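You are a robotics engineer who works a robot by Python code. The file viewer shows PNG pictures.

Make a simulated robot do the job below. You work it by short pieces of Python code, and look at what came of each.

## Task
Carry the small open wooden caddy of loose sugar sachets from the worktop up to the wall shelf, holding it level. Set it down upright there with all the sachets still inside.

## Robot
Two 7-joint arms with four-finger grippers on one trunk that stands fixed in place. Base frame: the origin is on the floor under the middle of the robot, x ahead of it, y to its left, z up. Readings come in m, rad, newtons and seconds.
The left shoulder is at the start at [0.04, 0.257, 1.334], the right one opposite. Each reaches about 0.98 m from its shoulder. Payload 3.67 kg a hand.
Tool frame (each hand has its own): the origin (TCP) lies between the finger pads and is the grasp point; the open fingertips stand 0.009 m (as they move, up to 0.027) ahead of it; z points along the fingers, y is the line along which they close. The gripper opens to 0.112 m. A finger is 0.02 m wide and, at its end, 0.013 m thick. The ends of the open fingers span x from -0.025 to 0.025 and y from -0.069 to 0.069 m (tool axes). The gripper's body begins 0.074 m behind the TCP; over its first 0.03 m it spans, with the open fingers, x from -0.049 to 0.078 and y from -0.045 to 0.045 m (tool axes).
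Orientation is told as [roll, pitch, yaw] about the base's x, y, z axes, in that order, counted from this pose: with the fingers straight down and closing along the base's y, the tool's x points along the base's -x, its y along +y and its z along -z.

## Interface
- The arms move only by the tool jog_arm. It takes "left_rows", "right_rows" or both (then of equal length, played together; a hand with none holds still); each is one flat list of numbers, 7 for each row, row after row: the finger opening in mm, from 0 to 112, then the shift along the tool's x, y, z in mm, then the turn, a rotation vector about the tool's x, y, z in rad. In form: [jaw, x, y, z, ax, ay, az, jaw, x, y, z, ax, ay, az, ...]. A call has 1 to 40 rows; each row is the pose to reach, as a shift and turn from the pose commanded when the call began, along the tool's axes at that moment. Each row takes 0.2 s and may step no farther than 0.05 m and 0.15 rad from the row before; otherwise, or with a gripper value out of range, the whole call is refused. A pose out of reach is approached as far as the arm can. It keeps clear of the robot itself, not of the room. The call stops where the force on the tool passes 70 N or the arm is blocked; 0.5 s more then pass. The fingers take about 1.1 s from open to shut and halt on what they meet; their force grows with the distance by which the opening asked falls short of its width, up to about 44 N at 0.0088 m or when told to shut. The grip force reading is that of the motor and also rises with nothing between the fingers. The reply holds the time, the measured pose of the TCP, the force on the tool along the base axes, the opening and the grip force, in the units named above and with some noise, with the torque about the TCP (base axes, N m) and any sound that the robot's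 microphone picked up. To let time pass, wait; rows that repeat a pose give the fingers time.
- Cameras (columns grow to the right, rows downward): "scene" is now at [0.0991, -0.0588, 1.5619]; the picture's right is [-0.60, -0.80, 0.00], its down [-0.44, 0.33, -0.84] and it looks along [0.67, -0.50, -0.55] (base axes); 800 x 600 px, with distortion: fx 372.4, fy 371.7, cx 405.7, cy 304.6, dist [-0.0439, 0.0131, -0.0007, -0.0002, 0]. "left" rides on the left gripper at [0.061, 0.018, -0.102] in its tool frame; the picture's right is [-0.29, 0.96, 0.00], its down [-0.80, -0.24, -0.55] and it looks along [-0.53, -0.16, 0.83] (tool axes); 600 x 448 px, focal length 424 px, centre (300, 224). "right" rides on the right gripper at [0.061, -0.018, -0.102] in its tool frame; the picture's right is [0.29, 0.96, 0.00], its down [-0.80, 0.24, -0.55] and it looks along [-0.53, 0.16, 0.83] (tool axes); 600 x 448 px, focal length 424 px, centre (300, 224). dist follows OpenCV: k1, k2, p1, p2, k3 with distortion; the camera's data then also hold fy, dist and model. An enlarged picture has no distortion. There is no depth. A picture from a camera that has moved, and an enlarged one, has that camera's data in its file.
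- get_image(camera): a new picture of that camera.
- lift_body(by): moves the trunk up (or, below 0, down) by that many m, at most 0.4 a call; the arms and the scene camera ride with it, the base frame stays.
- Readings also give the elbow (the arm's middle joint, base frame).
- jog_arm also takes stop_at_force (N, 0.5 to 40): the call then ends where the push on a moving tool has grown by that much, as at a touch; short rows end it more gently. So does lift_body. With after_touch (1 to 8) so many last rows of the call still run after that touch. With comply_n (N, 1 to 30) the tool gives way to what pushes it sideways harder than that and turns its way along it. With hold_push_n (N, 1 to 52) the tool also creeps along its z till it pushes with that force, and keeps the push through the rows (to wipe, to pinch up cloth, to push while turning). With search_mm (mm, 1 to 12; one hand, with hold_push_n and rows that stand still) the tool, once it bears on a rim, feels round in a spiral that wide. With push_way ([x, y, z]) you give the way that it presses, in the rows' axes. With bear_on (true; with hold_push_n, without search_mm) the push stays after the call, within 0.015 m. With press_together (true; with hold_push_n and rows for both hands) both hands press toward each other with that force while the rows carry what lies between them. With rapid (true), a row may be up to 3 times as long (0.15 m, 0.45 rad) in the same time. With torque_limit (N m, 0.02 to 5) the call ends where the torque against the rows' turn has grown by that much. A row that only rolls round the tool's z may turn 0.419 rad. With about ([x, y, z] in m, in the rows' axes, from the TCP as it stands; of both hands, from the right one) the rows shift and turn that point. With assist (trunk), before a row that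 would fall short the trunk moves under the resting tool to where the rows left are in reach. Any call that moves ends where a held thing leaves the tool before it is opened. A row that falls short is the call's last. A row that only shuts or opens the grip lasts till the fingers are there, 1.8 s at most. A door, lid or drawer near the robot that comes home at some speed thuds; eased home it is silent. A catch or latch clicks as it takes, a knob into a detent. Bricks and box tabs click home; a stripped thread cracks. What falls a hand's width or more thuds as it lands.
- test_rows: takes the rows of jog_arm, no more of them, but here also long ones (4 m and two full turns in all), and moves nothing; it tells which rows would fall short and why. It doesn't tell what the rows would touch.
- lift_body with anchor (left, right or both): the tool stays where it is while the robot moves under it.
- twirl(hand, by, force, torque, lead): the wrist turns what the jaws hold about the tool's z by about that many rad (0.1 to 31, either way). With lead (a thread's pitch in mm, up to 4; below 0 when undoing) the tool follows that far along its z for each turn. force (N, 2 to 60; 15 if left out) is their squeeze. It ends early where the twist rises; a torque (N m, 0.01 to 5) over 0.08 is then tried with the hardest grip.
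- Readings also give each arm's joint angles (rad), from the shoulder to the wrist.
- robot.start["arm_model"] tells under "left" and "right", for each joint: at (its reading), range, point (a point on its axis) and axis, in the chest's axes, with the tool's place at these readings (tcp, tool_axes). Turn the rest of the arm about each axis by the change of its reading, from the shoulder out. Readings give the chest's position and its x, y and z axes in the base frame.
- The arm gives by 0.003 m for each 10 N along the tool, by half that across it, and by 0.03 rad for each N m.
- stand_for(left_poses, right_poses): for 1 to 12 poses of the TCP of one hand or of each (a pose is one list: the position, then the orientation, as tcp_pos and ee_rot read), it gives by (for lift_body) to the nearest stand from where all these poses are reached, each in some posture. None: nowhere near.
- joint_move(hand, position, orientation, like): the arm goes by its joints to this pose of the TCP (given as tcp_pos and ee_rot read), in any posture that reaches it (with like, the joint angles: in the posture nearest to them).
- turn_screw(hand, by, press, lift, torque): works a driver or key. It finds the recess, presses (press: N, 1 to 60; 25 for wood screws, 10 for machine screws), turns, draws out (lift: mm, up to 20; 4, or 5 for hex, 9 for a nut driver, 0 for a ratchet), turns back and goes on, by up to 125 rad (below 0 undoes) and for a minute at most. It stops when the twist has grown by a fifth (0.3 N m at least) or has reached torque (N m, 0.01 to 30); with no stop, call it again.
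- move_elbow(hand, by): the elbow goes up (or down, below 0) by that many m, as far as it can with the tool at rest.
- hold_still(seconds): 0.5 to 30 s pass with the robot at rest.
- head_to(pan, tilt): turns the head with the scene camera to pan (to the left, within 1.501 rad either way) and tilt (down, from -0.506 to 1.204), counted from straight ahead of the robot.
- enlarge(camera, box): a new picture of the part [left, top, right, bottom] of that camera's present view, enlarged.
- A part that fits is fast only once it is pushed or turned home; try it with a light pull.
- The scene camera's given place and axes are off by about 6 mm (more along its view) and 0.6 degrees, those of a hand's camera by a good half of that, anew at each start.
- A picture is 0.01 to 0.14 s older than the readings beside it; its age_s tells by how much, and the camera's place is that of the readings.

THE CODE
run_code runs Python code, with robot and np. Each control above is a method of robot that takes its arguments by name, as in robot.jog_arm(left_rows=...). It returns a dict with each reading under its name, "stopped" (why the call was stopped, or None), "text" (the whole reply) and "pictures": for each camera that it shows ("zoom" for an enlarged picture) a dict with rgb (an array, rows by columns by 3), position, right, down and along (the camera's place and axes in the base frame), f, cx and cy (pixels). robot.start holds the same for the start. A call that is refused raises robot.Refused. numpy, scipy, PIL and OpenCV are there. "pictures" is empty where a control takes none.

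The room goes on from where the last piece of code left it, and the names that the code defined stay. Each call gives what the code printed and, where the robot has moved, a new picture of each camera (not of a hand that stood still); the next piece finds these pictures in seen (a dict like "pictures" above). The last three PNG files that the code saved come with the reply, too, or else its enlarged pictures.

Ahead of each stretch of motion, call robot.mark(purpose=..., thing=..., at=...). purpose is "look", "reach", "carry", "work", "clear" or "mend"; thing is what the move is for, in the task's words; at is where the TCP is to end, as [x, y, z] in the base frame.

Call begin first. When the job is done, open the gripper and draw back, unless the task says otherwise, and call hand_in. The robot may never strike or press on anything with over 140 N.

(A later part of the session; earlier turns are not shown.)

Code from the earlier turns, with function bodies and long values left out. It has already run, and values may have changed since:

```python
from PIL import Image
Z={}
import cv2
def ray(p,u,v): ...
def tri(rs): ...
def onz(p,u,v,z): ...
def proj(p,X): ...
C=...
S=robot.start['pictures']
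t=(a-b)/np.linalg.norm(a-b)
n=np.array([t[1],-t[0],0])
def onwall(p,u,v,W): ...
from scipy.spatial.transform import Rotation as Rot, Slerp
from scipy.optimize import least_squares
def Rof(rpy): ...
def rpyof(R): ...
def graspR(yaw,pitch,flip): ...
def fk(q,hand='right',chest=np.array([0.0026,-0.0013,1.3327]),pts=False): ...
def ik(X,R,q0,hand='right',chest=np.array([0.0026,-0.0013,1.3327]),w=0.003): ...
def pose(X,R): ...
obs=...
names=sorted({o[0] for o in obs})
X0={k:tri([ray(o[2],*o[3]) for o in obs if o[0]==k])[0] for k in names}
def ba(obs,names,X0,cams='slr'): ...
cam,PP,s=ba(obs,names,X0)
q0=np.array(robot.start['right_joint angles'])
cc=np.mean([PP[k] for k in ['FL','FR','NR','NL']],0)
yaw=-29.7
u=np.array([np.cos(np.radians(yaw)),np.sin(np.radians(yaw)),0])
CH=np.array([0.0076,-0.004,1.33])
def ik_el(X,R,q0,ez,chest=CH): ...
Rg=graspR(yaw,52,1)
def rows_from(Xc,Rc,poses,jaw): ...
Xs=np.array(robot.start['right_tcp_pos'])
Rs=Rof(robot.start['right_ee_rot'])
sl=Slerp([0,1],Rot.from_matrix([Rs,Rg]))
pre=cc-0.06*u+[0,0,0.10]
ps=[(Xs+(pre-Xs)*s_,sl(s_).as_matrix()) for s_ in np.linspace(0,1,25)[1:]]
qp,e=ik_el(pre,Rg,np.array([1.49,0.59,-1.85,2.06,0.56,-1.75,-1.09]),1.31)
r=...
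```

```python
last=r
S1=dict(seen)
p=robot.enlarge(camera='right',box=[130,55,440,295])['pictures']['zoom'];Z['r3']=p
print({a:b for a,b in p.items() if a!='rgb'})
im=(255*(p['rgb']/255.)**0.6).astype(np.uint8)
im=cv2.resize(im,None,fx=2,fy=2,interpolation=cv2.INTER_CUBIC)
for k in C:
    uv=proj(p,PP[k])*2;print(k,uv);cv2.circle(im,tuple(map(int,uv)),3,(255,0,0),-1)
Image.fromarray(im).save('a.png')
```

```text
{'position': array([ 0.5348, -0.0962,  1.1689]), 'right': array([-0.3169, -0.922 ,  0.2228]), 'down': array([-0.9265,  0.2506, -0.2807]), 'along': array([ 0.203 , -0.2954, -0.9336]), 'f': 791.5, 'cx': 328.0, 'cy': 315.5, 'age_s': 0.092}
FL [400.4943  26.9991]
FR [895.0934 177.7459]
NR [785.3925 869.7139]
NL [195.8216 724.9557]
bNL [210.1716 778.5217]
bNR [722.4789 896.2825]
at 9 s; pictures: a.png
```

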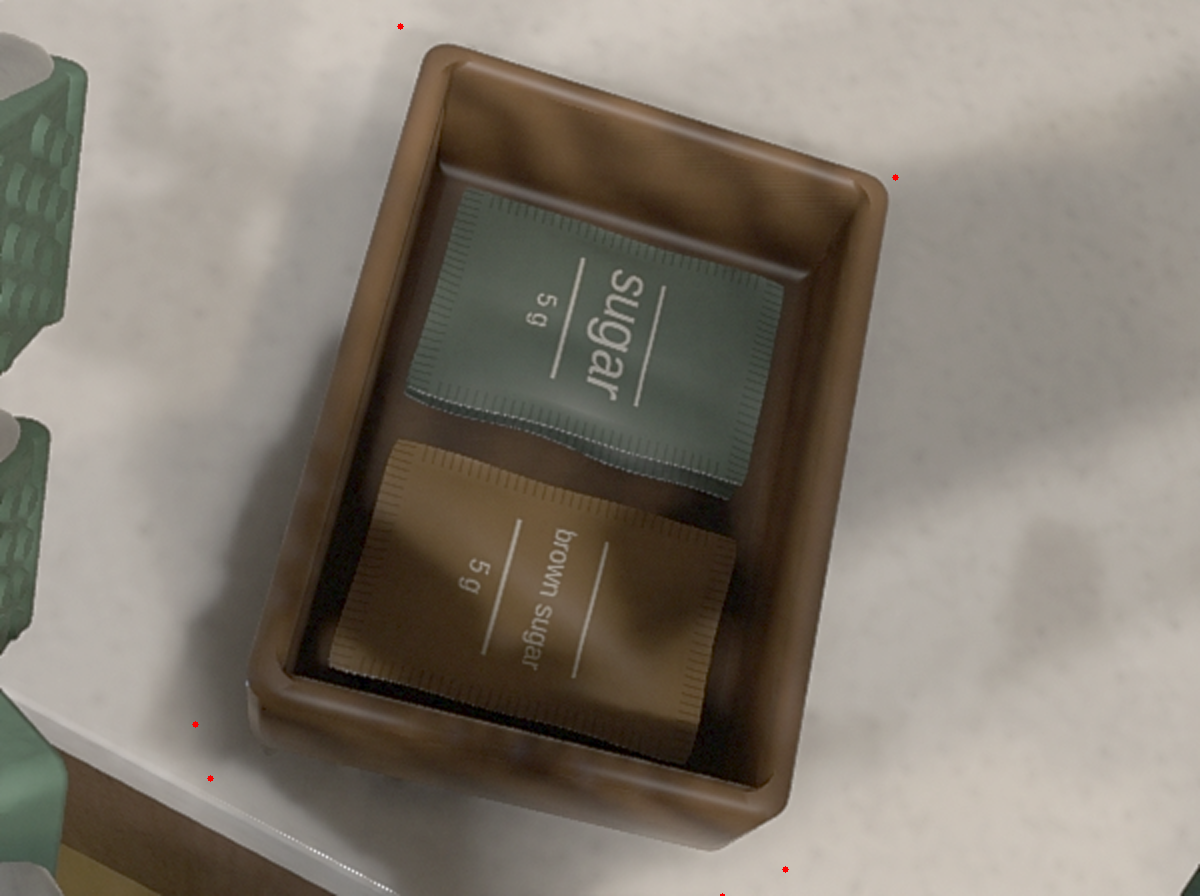

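```python
obs2=obs+[(k,'r',Z['r3'],(uv[0]/2,uv[1]/2)) for k,uv in {'FL':(430,42),'FR':(890,180),'NR':(785,820),'NL':(245,688),'bNL':(252,738),'bNR':(722,853)}.items()]
cam,PP,s=ba(obs2,names,X0);print(cam,s.cost);print(PP)
print(np.round(np.linalg.norm(s.fun[18:].reshape(-1,3),axis=1),1))
cc=np.mean([PP[k] for k in ['FL','FR','NR','NL']],0);print(cc)
ax=(PP['FL']+PP['FR']-PP['NL']-PP['NR'])/2;print(np.linalg.norm(ax),np.degrees(np.arctan2(ax[1],ax[0])))
ay=(PP['FL']-PP['FR']+PP['NL']-PP['NR'])/2;print(np.linalg.norm(ay),np.degrees(np.arctan2(ay[1],ay[0]))-90)
def corr(p,i):
    B=np.array([p['right'],p['down'],p['along']]).T;Rr=Rot.from_rotvec(B@cam[i,3:]).as_matrix()
    q=dict(p);q['position']=p['position']+B@cam[i,:3]
    for k in ('right','down','along'):q[k]=Rr@p[k]
    return q
for zt in (0.90,0.91):
    a=onz(corr(S['scene'],0),43,444,zt);b=onz(corr(S['scene'],0),600,521,zt)
    c=onz(corr(Z['all'],0),285,367,zt);d=onz(corr(Z['all'],0),705,399,zt)
    t=(a-b)/np.linalg.norm(a-b); n=np.array([t[1],-t[0],0]);print(zt,n,a@n,c@n,d@n)
    W=(c@n+d@n)/2
    zs=onwall(corr(Z['sh'],0),220,193,W)[2]
    for nm,p,uv in [('fl',Z['sh'],(73,263)),('bl',Z['sh'],(220,193)),('fm',Z['sh'],(790,289)),('fr',Z['sh2'],(754,306)),('cup',Z['sh'],(661,246))]:
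        X=onz(corr(p,0),*uv,zs);print(nm,X,X@n,X@t)
```

```text
[[ 0.0012  0.001   0.0066  0.0002  0.0086 -0.0031]
 [ 0.0011 -0.0003 -0.0003 -0.001   0.0025  0.004 ]
 [-0.0037  0.0002 -0.0028  0.0028 -0.0049 -0.0038]] 11.320207787784149
{'FL': array([ 0.6965, -0.1596,  0.9386]), 'FR': array([ 0.6549, -0.2323,  0.9393]), 'NL': array([ 0.594 , -0.1014,  0.9411]), 'NR': array([ 0.5522, -0.1738,  0.9395]), 'bNL': array([ 0.5945, -0.1019,  0.9038]), 'bNR': array([ 0.5529, -0.1736,  0.9053]), 'corner': array([0.9346, 0.2527, 0.8942]), 'knob': array([ 0.8816, -0.4202,  1.0502]), 'lip': array([ 0.5971, -0.4786,  1.0074]), 'spout': array([ 0.9471, -0.3182,  1.0226])}
[0.6 0.3 0.4 0.5 0.3 0.4 0.1 0.3 0.2 0.7 0.3 0.6 0.6 0.4 0.2 0.8 0.3 0.8
 0.8 0.7 0.5 0.4 0.4 1.1 1.3 0.8 0.1 0.1 0.3 0.2 0.4 0.4 0.3 0.4]
[ 0.6244 -0.1668  0.9397]
0.11800248982273272 -29.63600927798449
0.08368905501365789 -29.894136371708342
0.9 [ 0.7097 -0.7045  0.    ] 0.48192184257267584 1.1057823453525504 1.1093299805131591
fl [ 0.9351 -0.2908  1.3735] 0.8684852302675382 0.452443663200087
bl [ 1.1035 -0.4605  1.3735] 1.1075561629328545 0.4506984256309125
fm [ 0.6251 -0.6147  1.3735] 0.8766825669262932 0.004196802393771819
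fr [ 0.3001 -0.959   1.3735] 0.8886508941087651 -0.46915774960417267
cup [ 0.7575 -0.6257  1.3735] 0.9784542543703048 0.08965778080738634
0.91 [ 0.7097 -0.7045  0.    ] 0.4763695499095737 1.0907407897921255 1.0942344634620602
fl [ 0.9224 -0.2873  1.3763] 0.8570530949217036 0.44598162807255226
bl [ 1.0883 -0.4544  1.3763] 1.0924876266270926 0.4442629365309566
fm [ 0.6172 -0.6063  1.3763] 0.8651257455612825 0.004552849651862277
fr [ 0.2971 -0.9454  1.3763] 0.8769120278754394 -0.4616017181067568
cup [ 0.7476 -0.6172  1.3763] 0.9653494294157784 0.08871391937112025
at 9 s; pictures: none, as the robot has not moved
```

```python
Xc=pre.copy();Rc=Rg.copy()
for pitch in (50,53,56,60):
  for (pn,pt_,yw) in [(0.96,0.26,-30),(0.96,0.26,-45),(0.98,0.26,-30),(0.98,0.26,-45)]:
    Ra=graspR(yaw,pitch,1);Rb=graspR(yw,pitch,1)
    pl=pn*n+pt_*t+[0,0,1.41]
    ps=[(cc,Ra),(cc+[0,0,0.06],Ra),(0.68*n+0.29*t+[0,0,1.25],Ra),(0.74*n+0.27*t+[0,0,1.45],Ra),(pl+[0,0,0.04],Rb),(pl,Rb)]
    print(pitch,pn,yw,robot.test_rows(right_rows=rows_from(Xc,Rc,ps,112))['text'])
```

```text
50 0.96 -30 every row is in reach
50 0.96 -45 right hand would fall short: row 5 (row 5: the arm is stretched; short by 0.005 m and 0.0 rad; another posture of the arm reaches the last pose; with assist the robot looks for a place from which the rows are in reach)
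50 0.98 -30 every row is in reach
50 0.98 -45 right hand would fall short: row 5, 6 (row 5: the arm is stretched; short by 0.023 m and 0.017 rad; the last pose is in reach with the trunk moved by 0.05 m; with assist the robot looks for a place from which the rows are in reach)
53 0.96 -30 every row is in reach
53 0.96 -45 every row is in reach
53 0.98 -30 every row is in reach
53 0.98 -45 right hand would fall short: row 5 (row 5: the arm is stretched; short by 0.013 m and 0.017 rad; another posture of the arm reaches the last pose; with assist the robot looks for a place from which the rows are in reach)
56 0.96 -30 every row is in reach
56 0.96 -45 every row is in reach
56 0.98 -30 every row is in reach
56 0.98 -45 right hand would fall short: row 5 (row 5: the arm is stretched; short by 0.003 m and 0.0 rad; another posture of the arm reaches the last pose; with assist the robot looks for a place from which the rows are in reach)
60 0.96 -30 every row is in reach
60 0.96 -45 every row is in reach
60 0.98 -30 every row is in reach
60 0.98 -45 every row is in reach
at 9 s; pictures: scene
```

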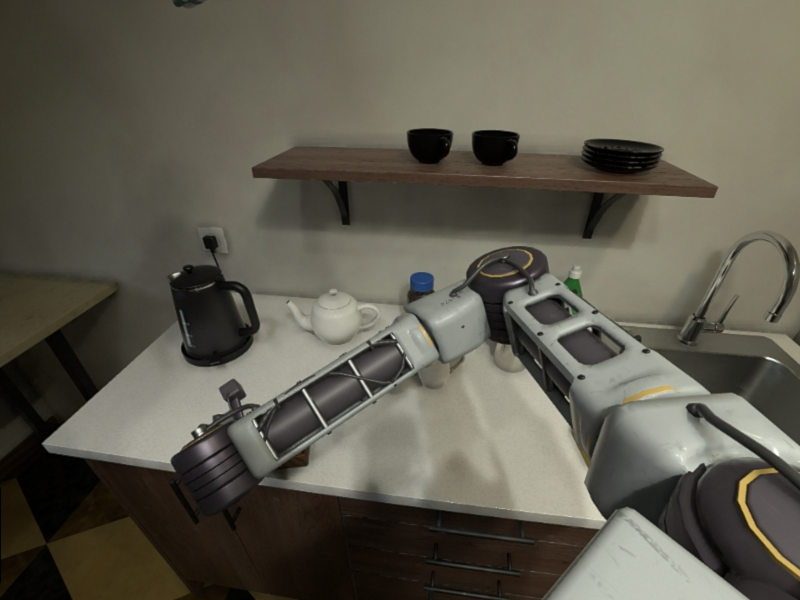

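```python
def ease(s): return s*s*(3-2*s)
def go(poses,jaw,**kw):
    global Xc,Rc,last
    r=robot.jog_arm(right_rows=rows_from(Xc,Rc,poses,jaw),**kw);last=r
    if r['stopped']: Xc=np.array(r['right_tcp_pos']);Rc=Rof(r['right_ee_rot'])
    else: Xc,Rc=poses[-1]
    print('stopped',r['stopped']);print('\n'.join(l for l in r['text'].split('\n') if not l.startswith('left_')))
    return r
G=np.array([cc[0],cc[1],0.9395])
robot.mark(purpose='reach',thing='wooden caddy of sugar sachets',at=list(map(float,G)))
ps=[(Xc+(G-Xc)*ease(s_),Rg) for s_ in np.linspace(0,1,10)[1:]]
r=go(ps,112)
```

```text
stopped None
clock: 10.9
right_tcp_pos: [0.6247, -0.1657, 0.9404]
right_ee_rot: [-0.001, 0.909, 2.622]
right_wrist_force: [-1.0, -0.1, 0.8]
right_moment: [0.0, 0.0, -0.04]
right_grip_width: 0.1118
right_grip_force: 0.1
right_joint angles: [1.367, 0.55, -1.957, 1.761, 0.407, -1.494, -1.068]
right_elbow: [0.3469, -0.4166, 1.2575]
right joints allow a turn about the tool's z of: [5.236, -2.269]
trunk travel left (down, up): [-0.454, 0.06]
chest position: [0.0058, -0.0024, 1.3319]
chest axes: [[1.0, 0.0, -0.0044], [0.0, 1.0, 0.0008], [0.0044, -0.0008, 1.0]]
head pan, tilt: [-0.646, 0.576]
at 11 s; pictures: scene, right
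```

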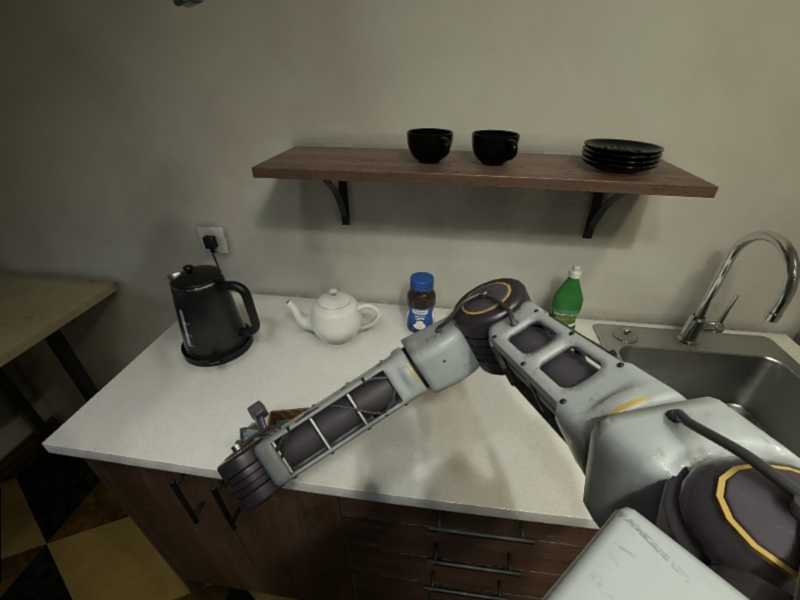

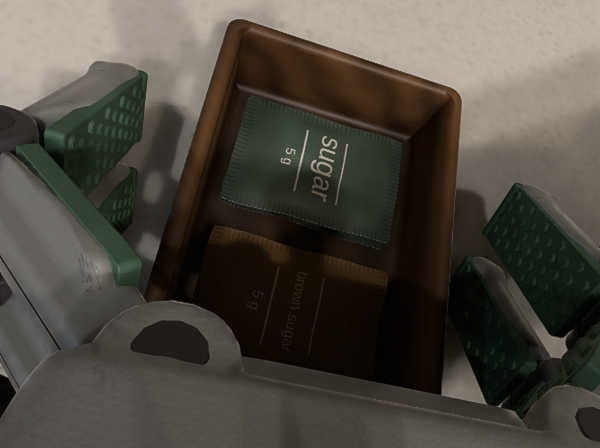

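```python
S2=dict(seen)
obs3=obs2+[('FL','r',S2['right'],(230,18)),('FR','r',S2['right'],(462,90))]
cam,PP,s=ba(obs3,names,X0);print(cam,s.cost);print(PP)
v=np.array([-u[1],u[0],0]);tcp=np.array(last['right_tcp_pos'])
pc=corr(S2['right'],2)
for uv in [(227,27),(146,298),(462,100),(442,394)]:
    X=onz(pc,*uv,PP['FL'][2]-0.001)-tcp;print(X@u,X@v,X[2])
for a_,b_ in [((441,165),(236,86)),((808,277),(412,136)),((465,191),(249,95)),((785,283),(402,141))]:
    print(tri([ray(corr(Z['r3'],2),a_[0]/2,a_[1]/2),ray(pc,*b_)]))
```

```text
[[ 0.0011  0.001   0.0066  0.0002  0.0086 -0.003 ]
 [ 0.0011 -0.0004 -0.0003 -0.0009  0.0024  0.0041]
 [-0.0038  0.0004 -0.0029  0.0031 -0.0045 -0.0036]] 11.535127138697423
{'FL': array([ 0.696 , -0.1596,  0.9392]), 'FR': array([ 0.6544, -0.2321,  0.9401]), 'NL': array([ 0.5937, -0.1013,  0.9417]), 'NR': array([ 0.552 , -0.1737,  0.9399]), 'bNL': array([ 0.5942, -0.1018,  0.9043]), 'bNR': array([ 0.5526, -0.1735,  0.9057]), 'corner': array([0.9337, 0.2524, 0.8951]), 'knob': array([ 0.8811, -0.4199,  1.0506]), 'lip': array([ 0.5968, -0.4783,  1.0078]), 'spout': array([ 0.9464, -0.3179,  1.0231])}
0.05582743836398997 0.04065436170379884 -0.0022488196098227053
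-0.0338215615292918 0.04002163436678149 -0.0022488196098227053
0.05673707658219797 -0.044537119680939444 -0.0022488196098227053
-0.04264059069632633 -0.044183633927648285 -0.0022488196098227053
(array([ 0.6911, -0.1631,  0.9077]), [np.float64(1.000609551309755e-05), np.float64(1.0006095513188943e-05)])
(array([ 0.65  , -0.2216,  0.918 ]), [np.float64(0.0005675643899151952), np.float64(0.0005675643899150967)])
(array([ 0.6654, -0.1564,  0.9419]), [np.float64(0.00013456027500482153), np.float64(0.00013456027500474314)])
(array([ 0.649 , -0.2162,  0.9187]), [np.float64(0.000181996172619414), np.float64(0.00018199617261935495)])
at 11 s; pictures: none, as the robot has not moved
```

```python
G2=Xc-0.0015*v+[0,0,-0.001]
r=go([(G2,Rg)]*6,[102,93,87,82,78,78])
```

```text
stopped None
clock: 13.1
right_tcp_pos: [0.6234, -0.1654, 0.9424]
right_ee_rot: [-0.001, 0.909, 2.622]
right_wrist_force: [-2.7, 1.1, 8.0]
right_mean force: [-2.37, 0.87, 8.49]
right_moment: [-0.01, 0.05, -0.01]
right_grip_width: 0.0852
right_grip_force: 33.8
right_joint angles: [1.368, 0.555, -1.955, 1.768, 0.408, -1.494, -1.072]
right_elbow: [0.3446, -0.4139, 1.2553]
right joints allow a turn about the tool's z of: [5.236, -2.269]
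trunk travel left (down, up): [-0.454, 0.06]
chest position: [0.0051, 0.0006, 1.3318]
chest axes: [[1.0, 0.0, -0.0032], [0.0, 1.0, 0.0004], [0.0032, -0.0004, 1.0]]
head pan, tilt: [-0.646, 0.576]
at 13 s; pictures: scene, right
```

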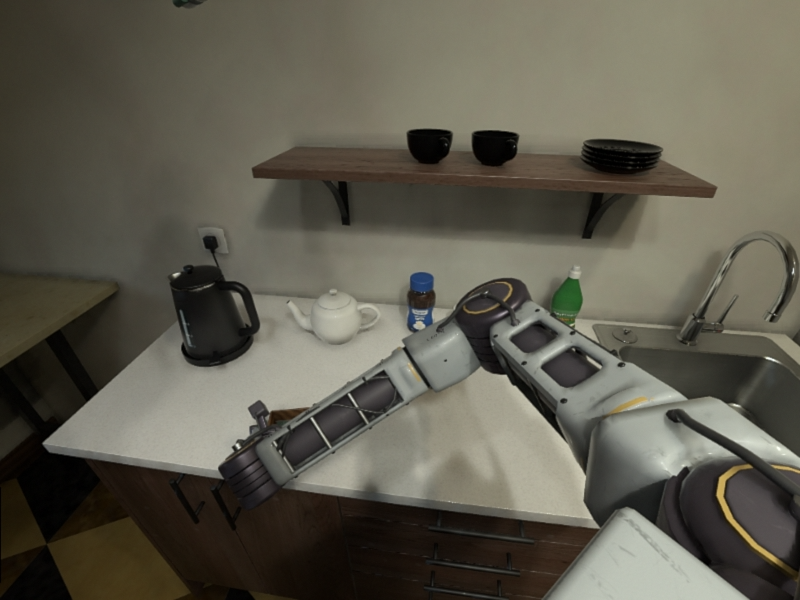

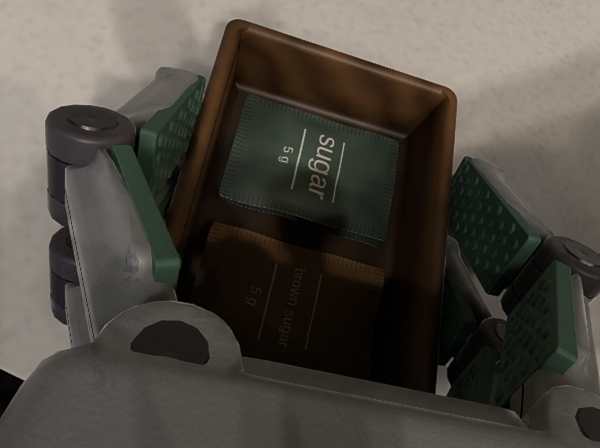

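```python
S3=dict(seen)
def bez(Ps,s_):
    Ps=[np.array(p) for p in Ps]
    while len(Ps)>1: Ps=[a+(b-a)*s_ for a,b in zip(Ps,Ps[1:])]
    return Ps[0]
top=0.76*n+0.275*t+[0,0,1.46]
ctrl=[Xc,Xc+[0,0,0.15],0.66*n+0.28*t+[0,0,1.42],top]
ps=[(bez(ctrl,ease(s_)),Rg) for s_ in np.linspace(0,1,27)[1:]]
print(max(np.linalg.norm(a[0]-b[0]) for a,b in zip(ps,ps[1:])))
print([(round(p[0]@n,3),round(p[0][2],3)) for p in ps[14:]])
tr=robot.test_rows(right_rows=rows_from(Xc,Rc,ps,78))['text'];print(tr)
if tr.startswith('every'):
    robot.mark(purpose='carry',thing='wooden caddy of sugar sachets',at=list(map(float,0.97*n+0.27*t+[0,0,1.413])))
    r=go(ps,78)
```

```text
0.03945259920197239
[(np.float64(0.65), np.float64(1.311)), (np.float64(0.665), np.float64(1.342)), (np.float64(0.679), np.float64(1.37)), (np.float64(0.694), np.float64(1.394)), (np.float64(0.707), np.float64(1.413)), (np.float64(0.72), np.float64(1.429)), (np.float64(0.731), np.float64(1.441)), (np.float64(0.741), np.float64(1.449)), (np.float64(0.749), np.float64(1.454)), (np.float64(0.755), np.float64(1.458)), (np.float64(0.759), np.float64(1.459)), (np.float64(0.76), np.float64(1.46))]
every row is in reach
stopped None
clock: 18.7
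right_tcp_pos: [0.7332, -0.3406, 1.4588]
right_ee_rot: [-0.002, 0.907, 2.622]
right_wrist_force: [-0.7, -0.6, -0.6]
right_moment: [0.0, 0.0, -0.02]
right_grip_width: 0.0852
right_grip_force: 33.7
right_joint angles: [2.018, 0.791, -1.55, 1.487, 1.012, -1.567, -2.03]
right_elbow: [0.2841, -0.4835, 1.4522]
right joints allow a turn about the tool's z of: [6.109, -1.047]
trunk travel left (down, up): [-0.454, 0.06]
chest position: [0.0058, -0.002, 1.3327]
chest axes: [[1.0, 0.0, -0.0045], [0.0, 1.0, 0.0014], [0.0045, -0.0014, 1.0]]
head pan, tilt: [-0.646, 0.576]
at 19 s; pictures: scene, right
```

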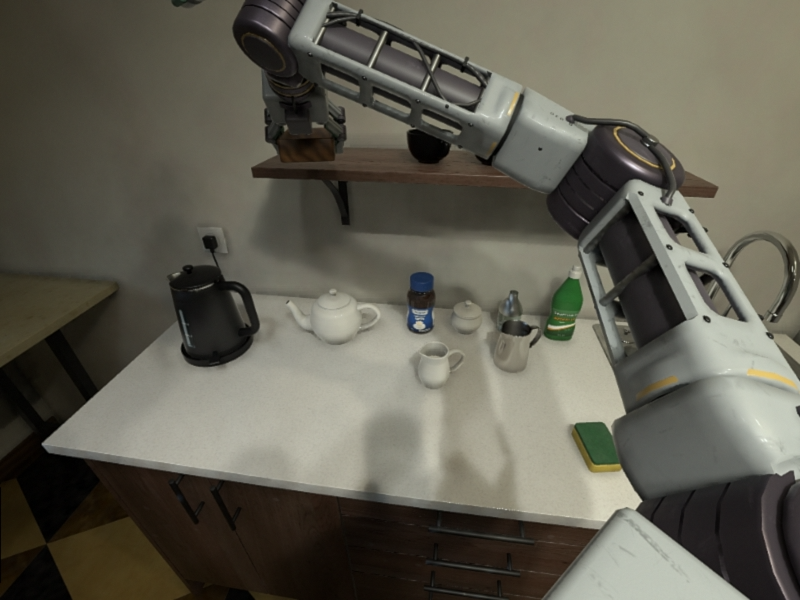

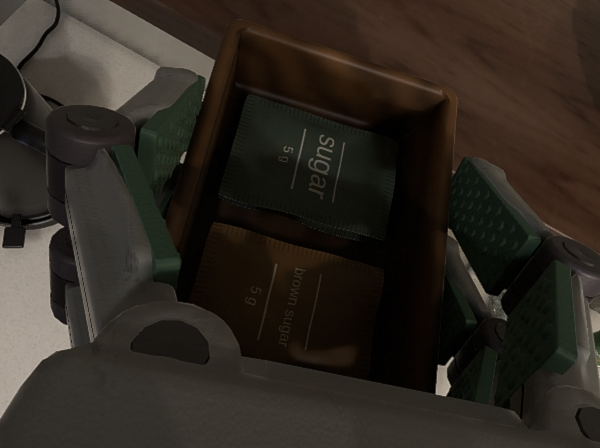

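```python
S4=dict(seen)
p=robot.enlarge(camera='right',box=[90,0,290,150])['pictures']['zoom'];Z['r4']=p
Image.fromarray((255*(p['rgb']/255.)**0.55).astype(np.uint8)).save('a.png')
p=robot.enlarge(camera='scene',box=[235,85,385,195])['pictures']['zoom'];Z['s4']=p
Image.fromarray((255*(p['rgb']/255.)**0.6).astype(np.uint8)).save('b.png')
ps_=corr(Z['sh'],0);o,d1=ray(ps_,73,263);_,d2=ray(ps_,790,289);N=np.cross(d1,d2)
for uv in [(130,0),(213,62)]:
    oo,d=ray(corr(S4['right'],2),*uv);X=oo+d*((o-oo)@N)/(d@N);print(X,X@n,X@t)
```

```text
[ 0.8899 -0.3117  1.378 ] 0.8511049559664998 0.4057795097907672
[ 0.844  -0.3433  1.3807] 0.840847809168173 0.35097040004862207
at 19 s; pictures: a.png, b.png
```

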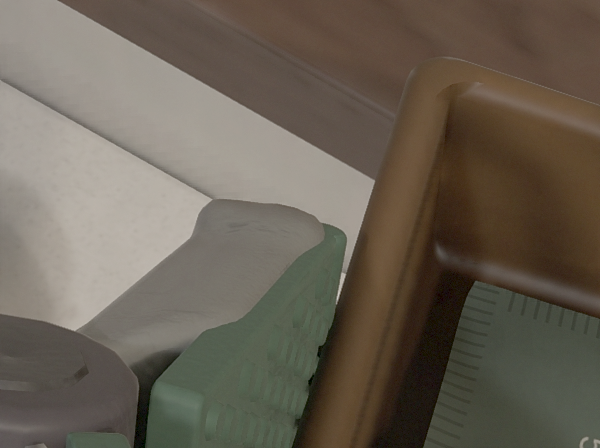

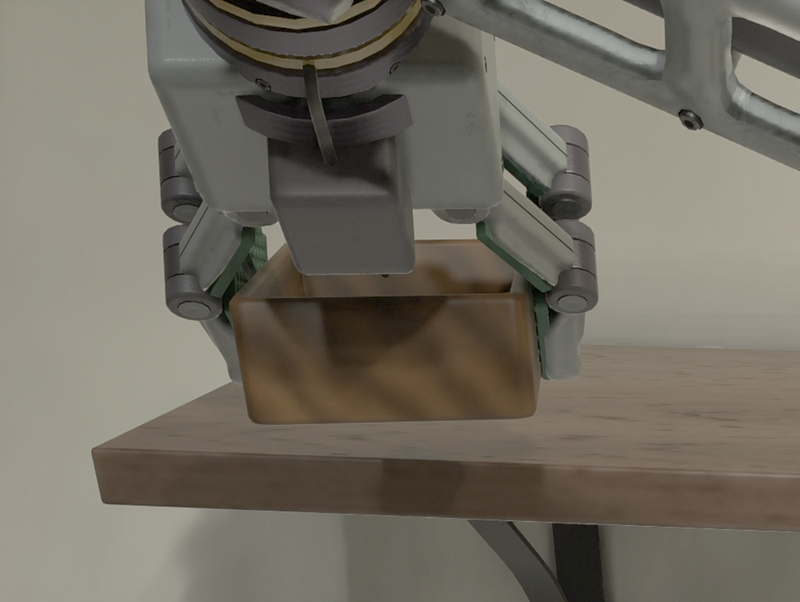

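```python
for (s1,s2),uvs in [(((73,263),(790,289)),[(150,0),(393,125)]),(((80,297),(790,323)),[(60,0),(375,180)])]:
    o,d1=ray(ps_,*s1);_,d2=ray(ps_,*s2);N=np.cross(d1,d2)
    for uv in uvs:
        oo,d=ray(corr(Z['r4'],2),*uv);X=oo+d*((o-oo)@N)/(d@N);print(X,X@n,X@t)
dX=np.array(last['right_tcp_pos'])-np.array([0.6234,-0.1654,0.9424])
for k in ('NL','NR','bNL','bNR'):print(k,proj(corr(Z['s4'],0),PP[k]+dX))
def plan(pn,pt_,yw,zend,N=14):
    E=pn*n+pt_*t+[0,0,zend]
    ctrl=[Xc,Xc+(E-Xc)*[0.6,0.6,0],E+[0,0,0.02],E]
    return [(bez(ctrl,ease(s_)),graspR(yaw+(yw-yaw)*ease(s_),52,1)) for s_ in np.linspace(0,1,N+1)[1:]]
for pn in (0.955,0.965,0.975):
    for yw in (-30,-35,-40,-44.7):
        print(pn,yw,robot.test_rows(right_rows=rows_from(Xc,Rc,plan(pn,0.275,yw,1.43),78))['text'][:110])
```

```text
[ 0.8902 -0.3166  1.3771] 0.8547973054223797 0.4024664036592227
[ 0.8587 -0.3521  1.3767] 0.8574041343650927 0.35510678240018667
[ 0.9132 -0.3022  1.3548] 0.860941844207605 0.4289526727693357
[ 0.8632 -0.3508  1.3556] 0.8597190955600134 0.35919757878043457
NL [239.0633 305.1053]
NR [533.2673 308.0216]
bNL [262.4106 439.8618]
bNR [542.6401 429.738 ]
0.955 -30 every row is in reach
0.955 -35 every row is in reach
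0.955 -40 every row is in reach
0.955 -44.7 every row is in reach
0.965 -30 every row is in reach
0.965 -35 every row is in reach
0.965 -40 every row is in reach
0.965 -44.7 right hand would fall short: row 12, 13, 14 (row 12: the arm is stretched; short by 0.003 m and 0.017 rad; the
0.975 -30 every row is in reach
0.975 -35 every row is in reach
0.975 -40 right hand would fall short: row 12, 13, 14 (row 12: the arm is stretched; short by 0.005 m and 0.017 rad; the
0.975 -44.7 right hand would fall short: row 10, 11, 12, 13, 14 (row 10: the arm is stretched; short by 0.003 m and 0.0 ra
at 19 s; pictures: scene
```

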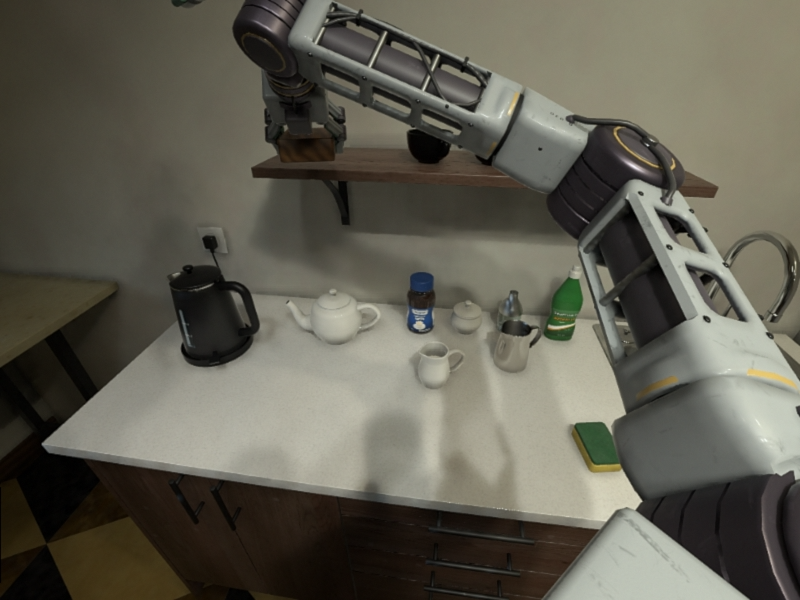

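```python
robot.mark(purpose='carry',thing='wooden caddy of sugar sachets',at=list(map(float,0.96*n+0.275*t+[0,0,1.415])))
r=go(plan(0.96,0.275,-36,1.432,N=13),78)
if not r['stopped'] and np.linalg.norm(r['right_wrist_force'])<4:
    ps=[(Xc+[0,0,-0.002*i],Rc) for i in range(1,17)]
    r=go(ps,78,stop_at_force=3)
```

```text
stopped None
clock: 22.4
right_tcp_pos: [0.8746, -0.4825, 1.4316]
right_ee_rot: [0.001, 0.905, 2.517]
right_wrist_force: [0.3, -0.3, -1.0]
right_moment: [0.01, 0.0, 0.03]
right_grip_width: 0.0852
right_grip_force: 34.0
right_joint angles: [1.895, 0.483, -1.532, 0.6, 0.972, -1.227, -2.391]
right_elbow: [0.3484, -0.392, 1.4379]
right joints allow a turn about the tool's z of: [5.411, -0.524]
trunk travel left (down, up): [-0.454, 0.06]
chest position: [0.0063, -0.0019, 1.3322]
chest axes: [[1.0, 0.0, -0.005], [0.0, 1.0, 0.0017], [0.005, -0.0017, 1.0]]
head pan, tilt: [-0.646, 0.576]
stopped stopped in row 13 (right hand): the force on the tool changed by as much as was asked; the commanded pose now lies on the row's line, as far along as the tool got
clock: 25.4
right_tcp_pos: [0.8762, -0.481, 1.4122]
right_ee_rot: [0.001, 0.904, 2.517]
right_wrist_force: [0.6, 0.5, 0.6]
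right_moment: [-0.01, -0.03, 0.01]
right_grip_width: 0.0852
right_grip_force: 33.7
right_joint angles: [1.888, 0.527, -1.587, 0.681, 0.995, -1.211, -2.337]
right_elbow: [0.3435, -0.4031, 1.4314]
right joints allow a turn about the tool's z of: [5.411, -0.698]
trunk travel left (down, up): [-0.453, 0.061]
chest position: [0.0067, -0.0021, 1.3323]
chest axes: [[1.0, 0.0, -0.005], [0.0, 1.0, 0.0016], [0.005, -0.0016, 1.0]]
head pan, tilt: [-0.646, 0.576]
stopped in row 13 (right hand): the force on the tool changed by as much as was asked; the commanded pose now lies on the row's line, as far along as the tool got
at 25 s; pictures: scene, right
```

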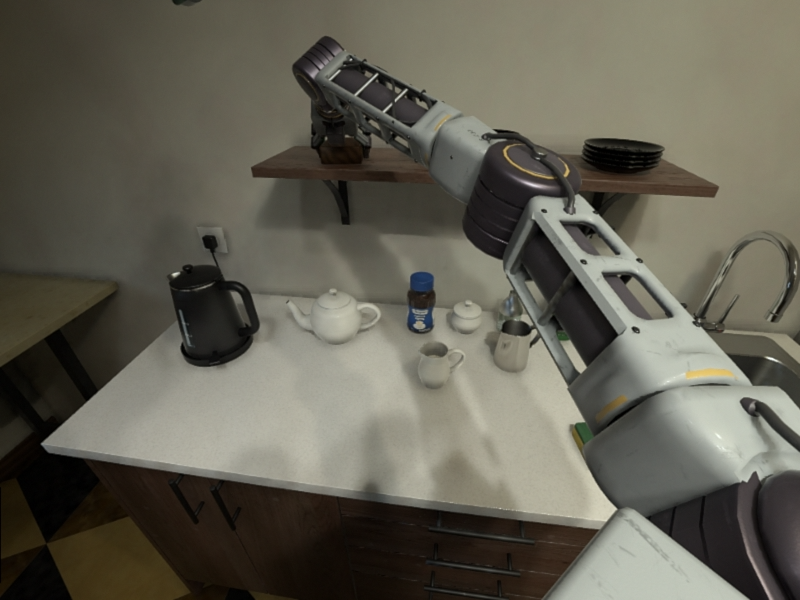

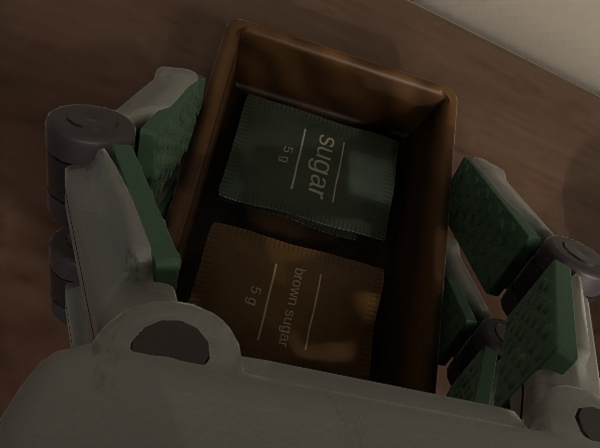

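```python
p=robot.enlarge(camera='scene',box=[280,100,400,190])['pictures']['zoom'];Z['s5']=p
Image.fromarray((255*(p['rgb']/255.)**0.55).astype(np.uint8)).save('b.png')
u2=np.array([np.cos(np.radians(-36)),np.sin(np.radians(-36)),0])
E=Xc-0.21*u2+[0,0,0.10]
ctrl=[Xc,Xc-0.05*u2+[0,0,0.06],E+0.07*u2,E]
back=[(bez(ctrl,ease(s_)),Rc) for s_ in np.linspace(0,1,12)[1:]]
print(robot.test_rows(right_rows=rows_from(Xc,Rc,back,112))['text'])
```

```text
every row is in reach
at 25 s; pictures: scene, b.png
```

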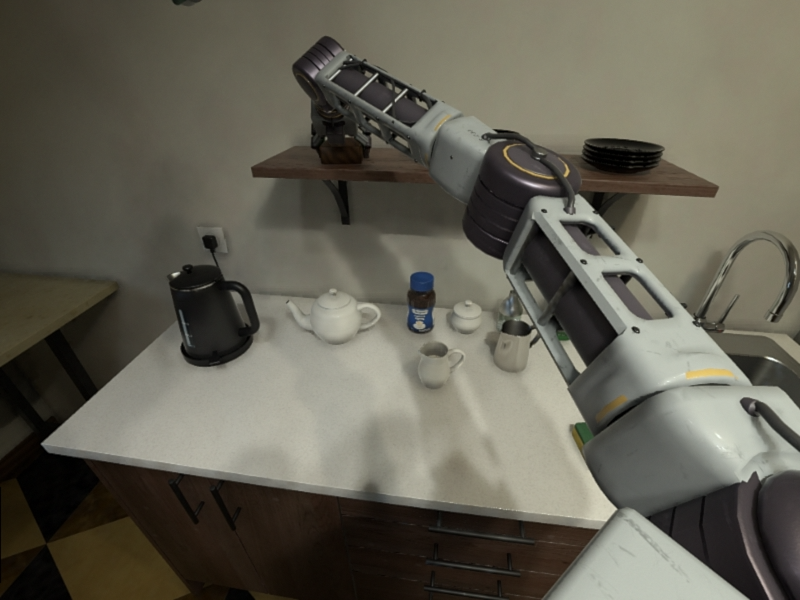

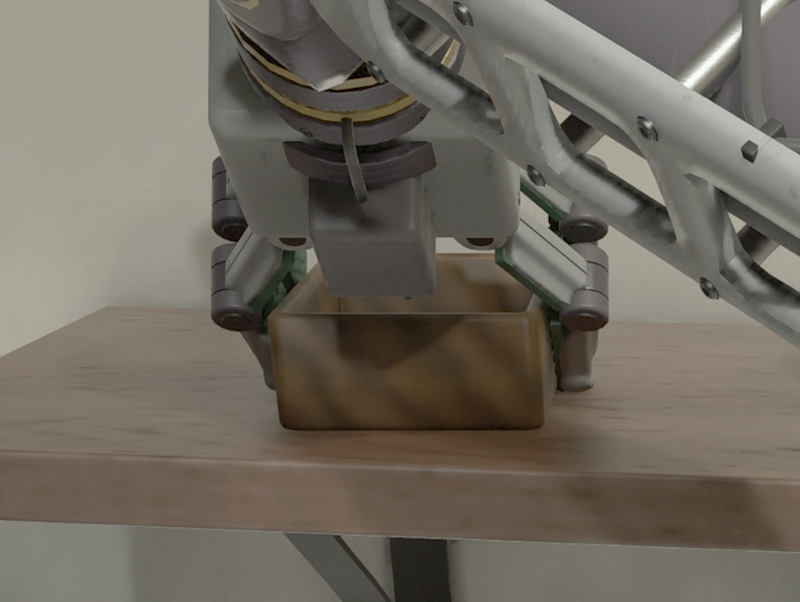

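```python
robot.mark(purpose='clear',thing='wooden caddy of sugar sachets',at=list(map(float,E)))
r=go([(Xc,Rc)]*3+back,[88,100,110]+[110]*len(back))
p=robot.enlarge(camera='scene',box=[270,105,470,205])['pictures']['zoom']
Image.fromarray((255*(p['rgb']/255.)**0.6).astype(np.uint8)).save('b.png')
```

```text
stopped None
clock: 29.7
right_tcp_pos: [0.7056, -0.3585, 1.512]
right_ee_rot: [-0.002, 0.902, 2.516]
right_wrist_force: [0.1, 0.2, -0.2]
right_moment: [0.0, 0.02, -0.04]
right_grip_width: 0.1095
right_grip_force: 0.2
right_joint angles: [2.089, 0.766, -1.52, 1.44, 1.018, -1.705, -2.03]
right_elbow: [0.2781, -0.4767, 1.4745]
right joints allow a turn about the tool's z of: [6.109, -1.047]
trunk travel left (down, up): [-0.453, 0.061]
chest position: [0.0052, -0.002, 1.3319]
chest axes: [[1.0, 0.0, -0.0043], [0.0, 1.0, 0.0014], [0.0043, -0.0014, 1.0]]
head pan, tilt: [-0.646, 0.576]
at 30 s; pictures: scene, right, b.png
```

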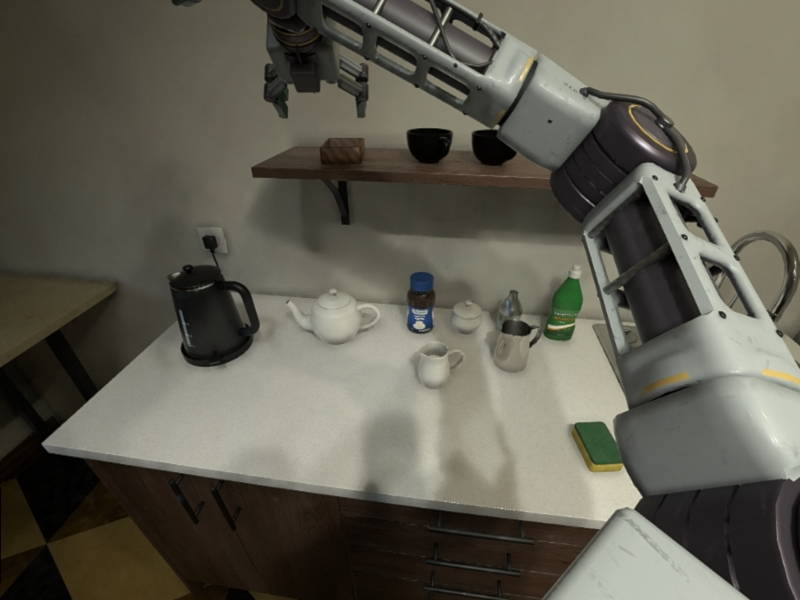

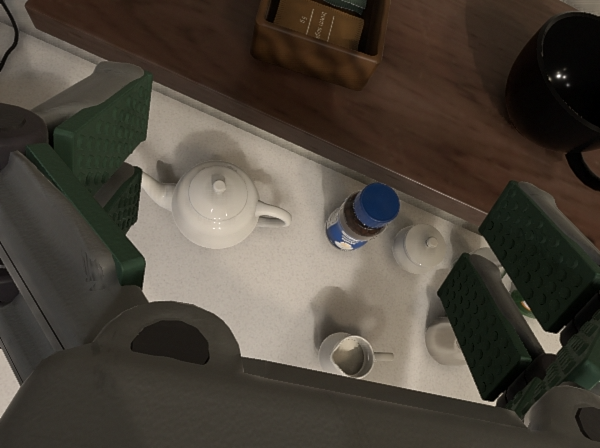

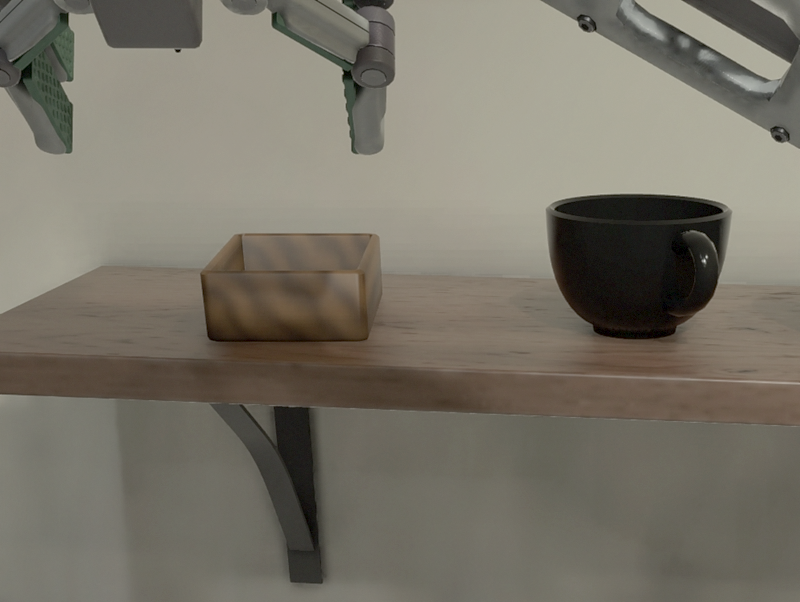

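Request:
hand_in()

```text
Handed in.
```

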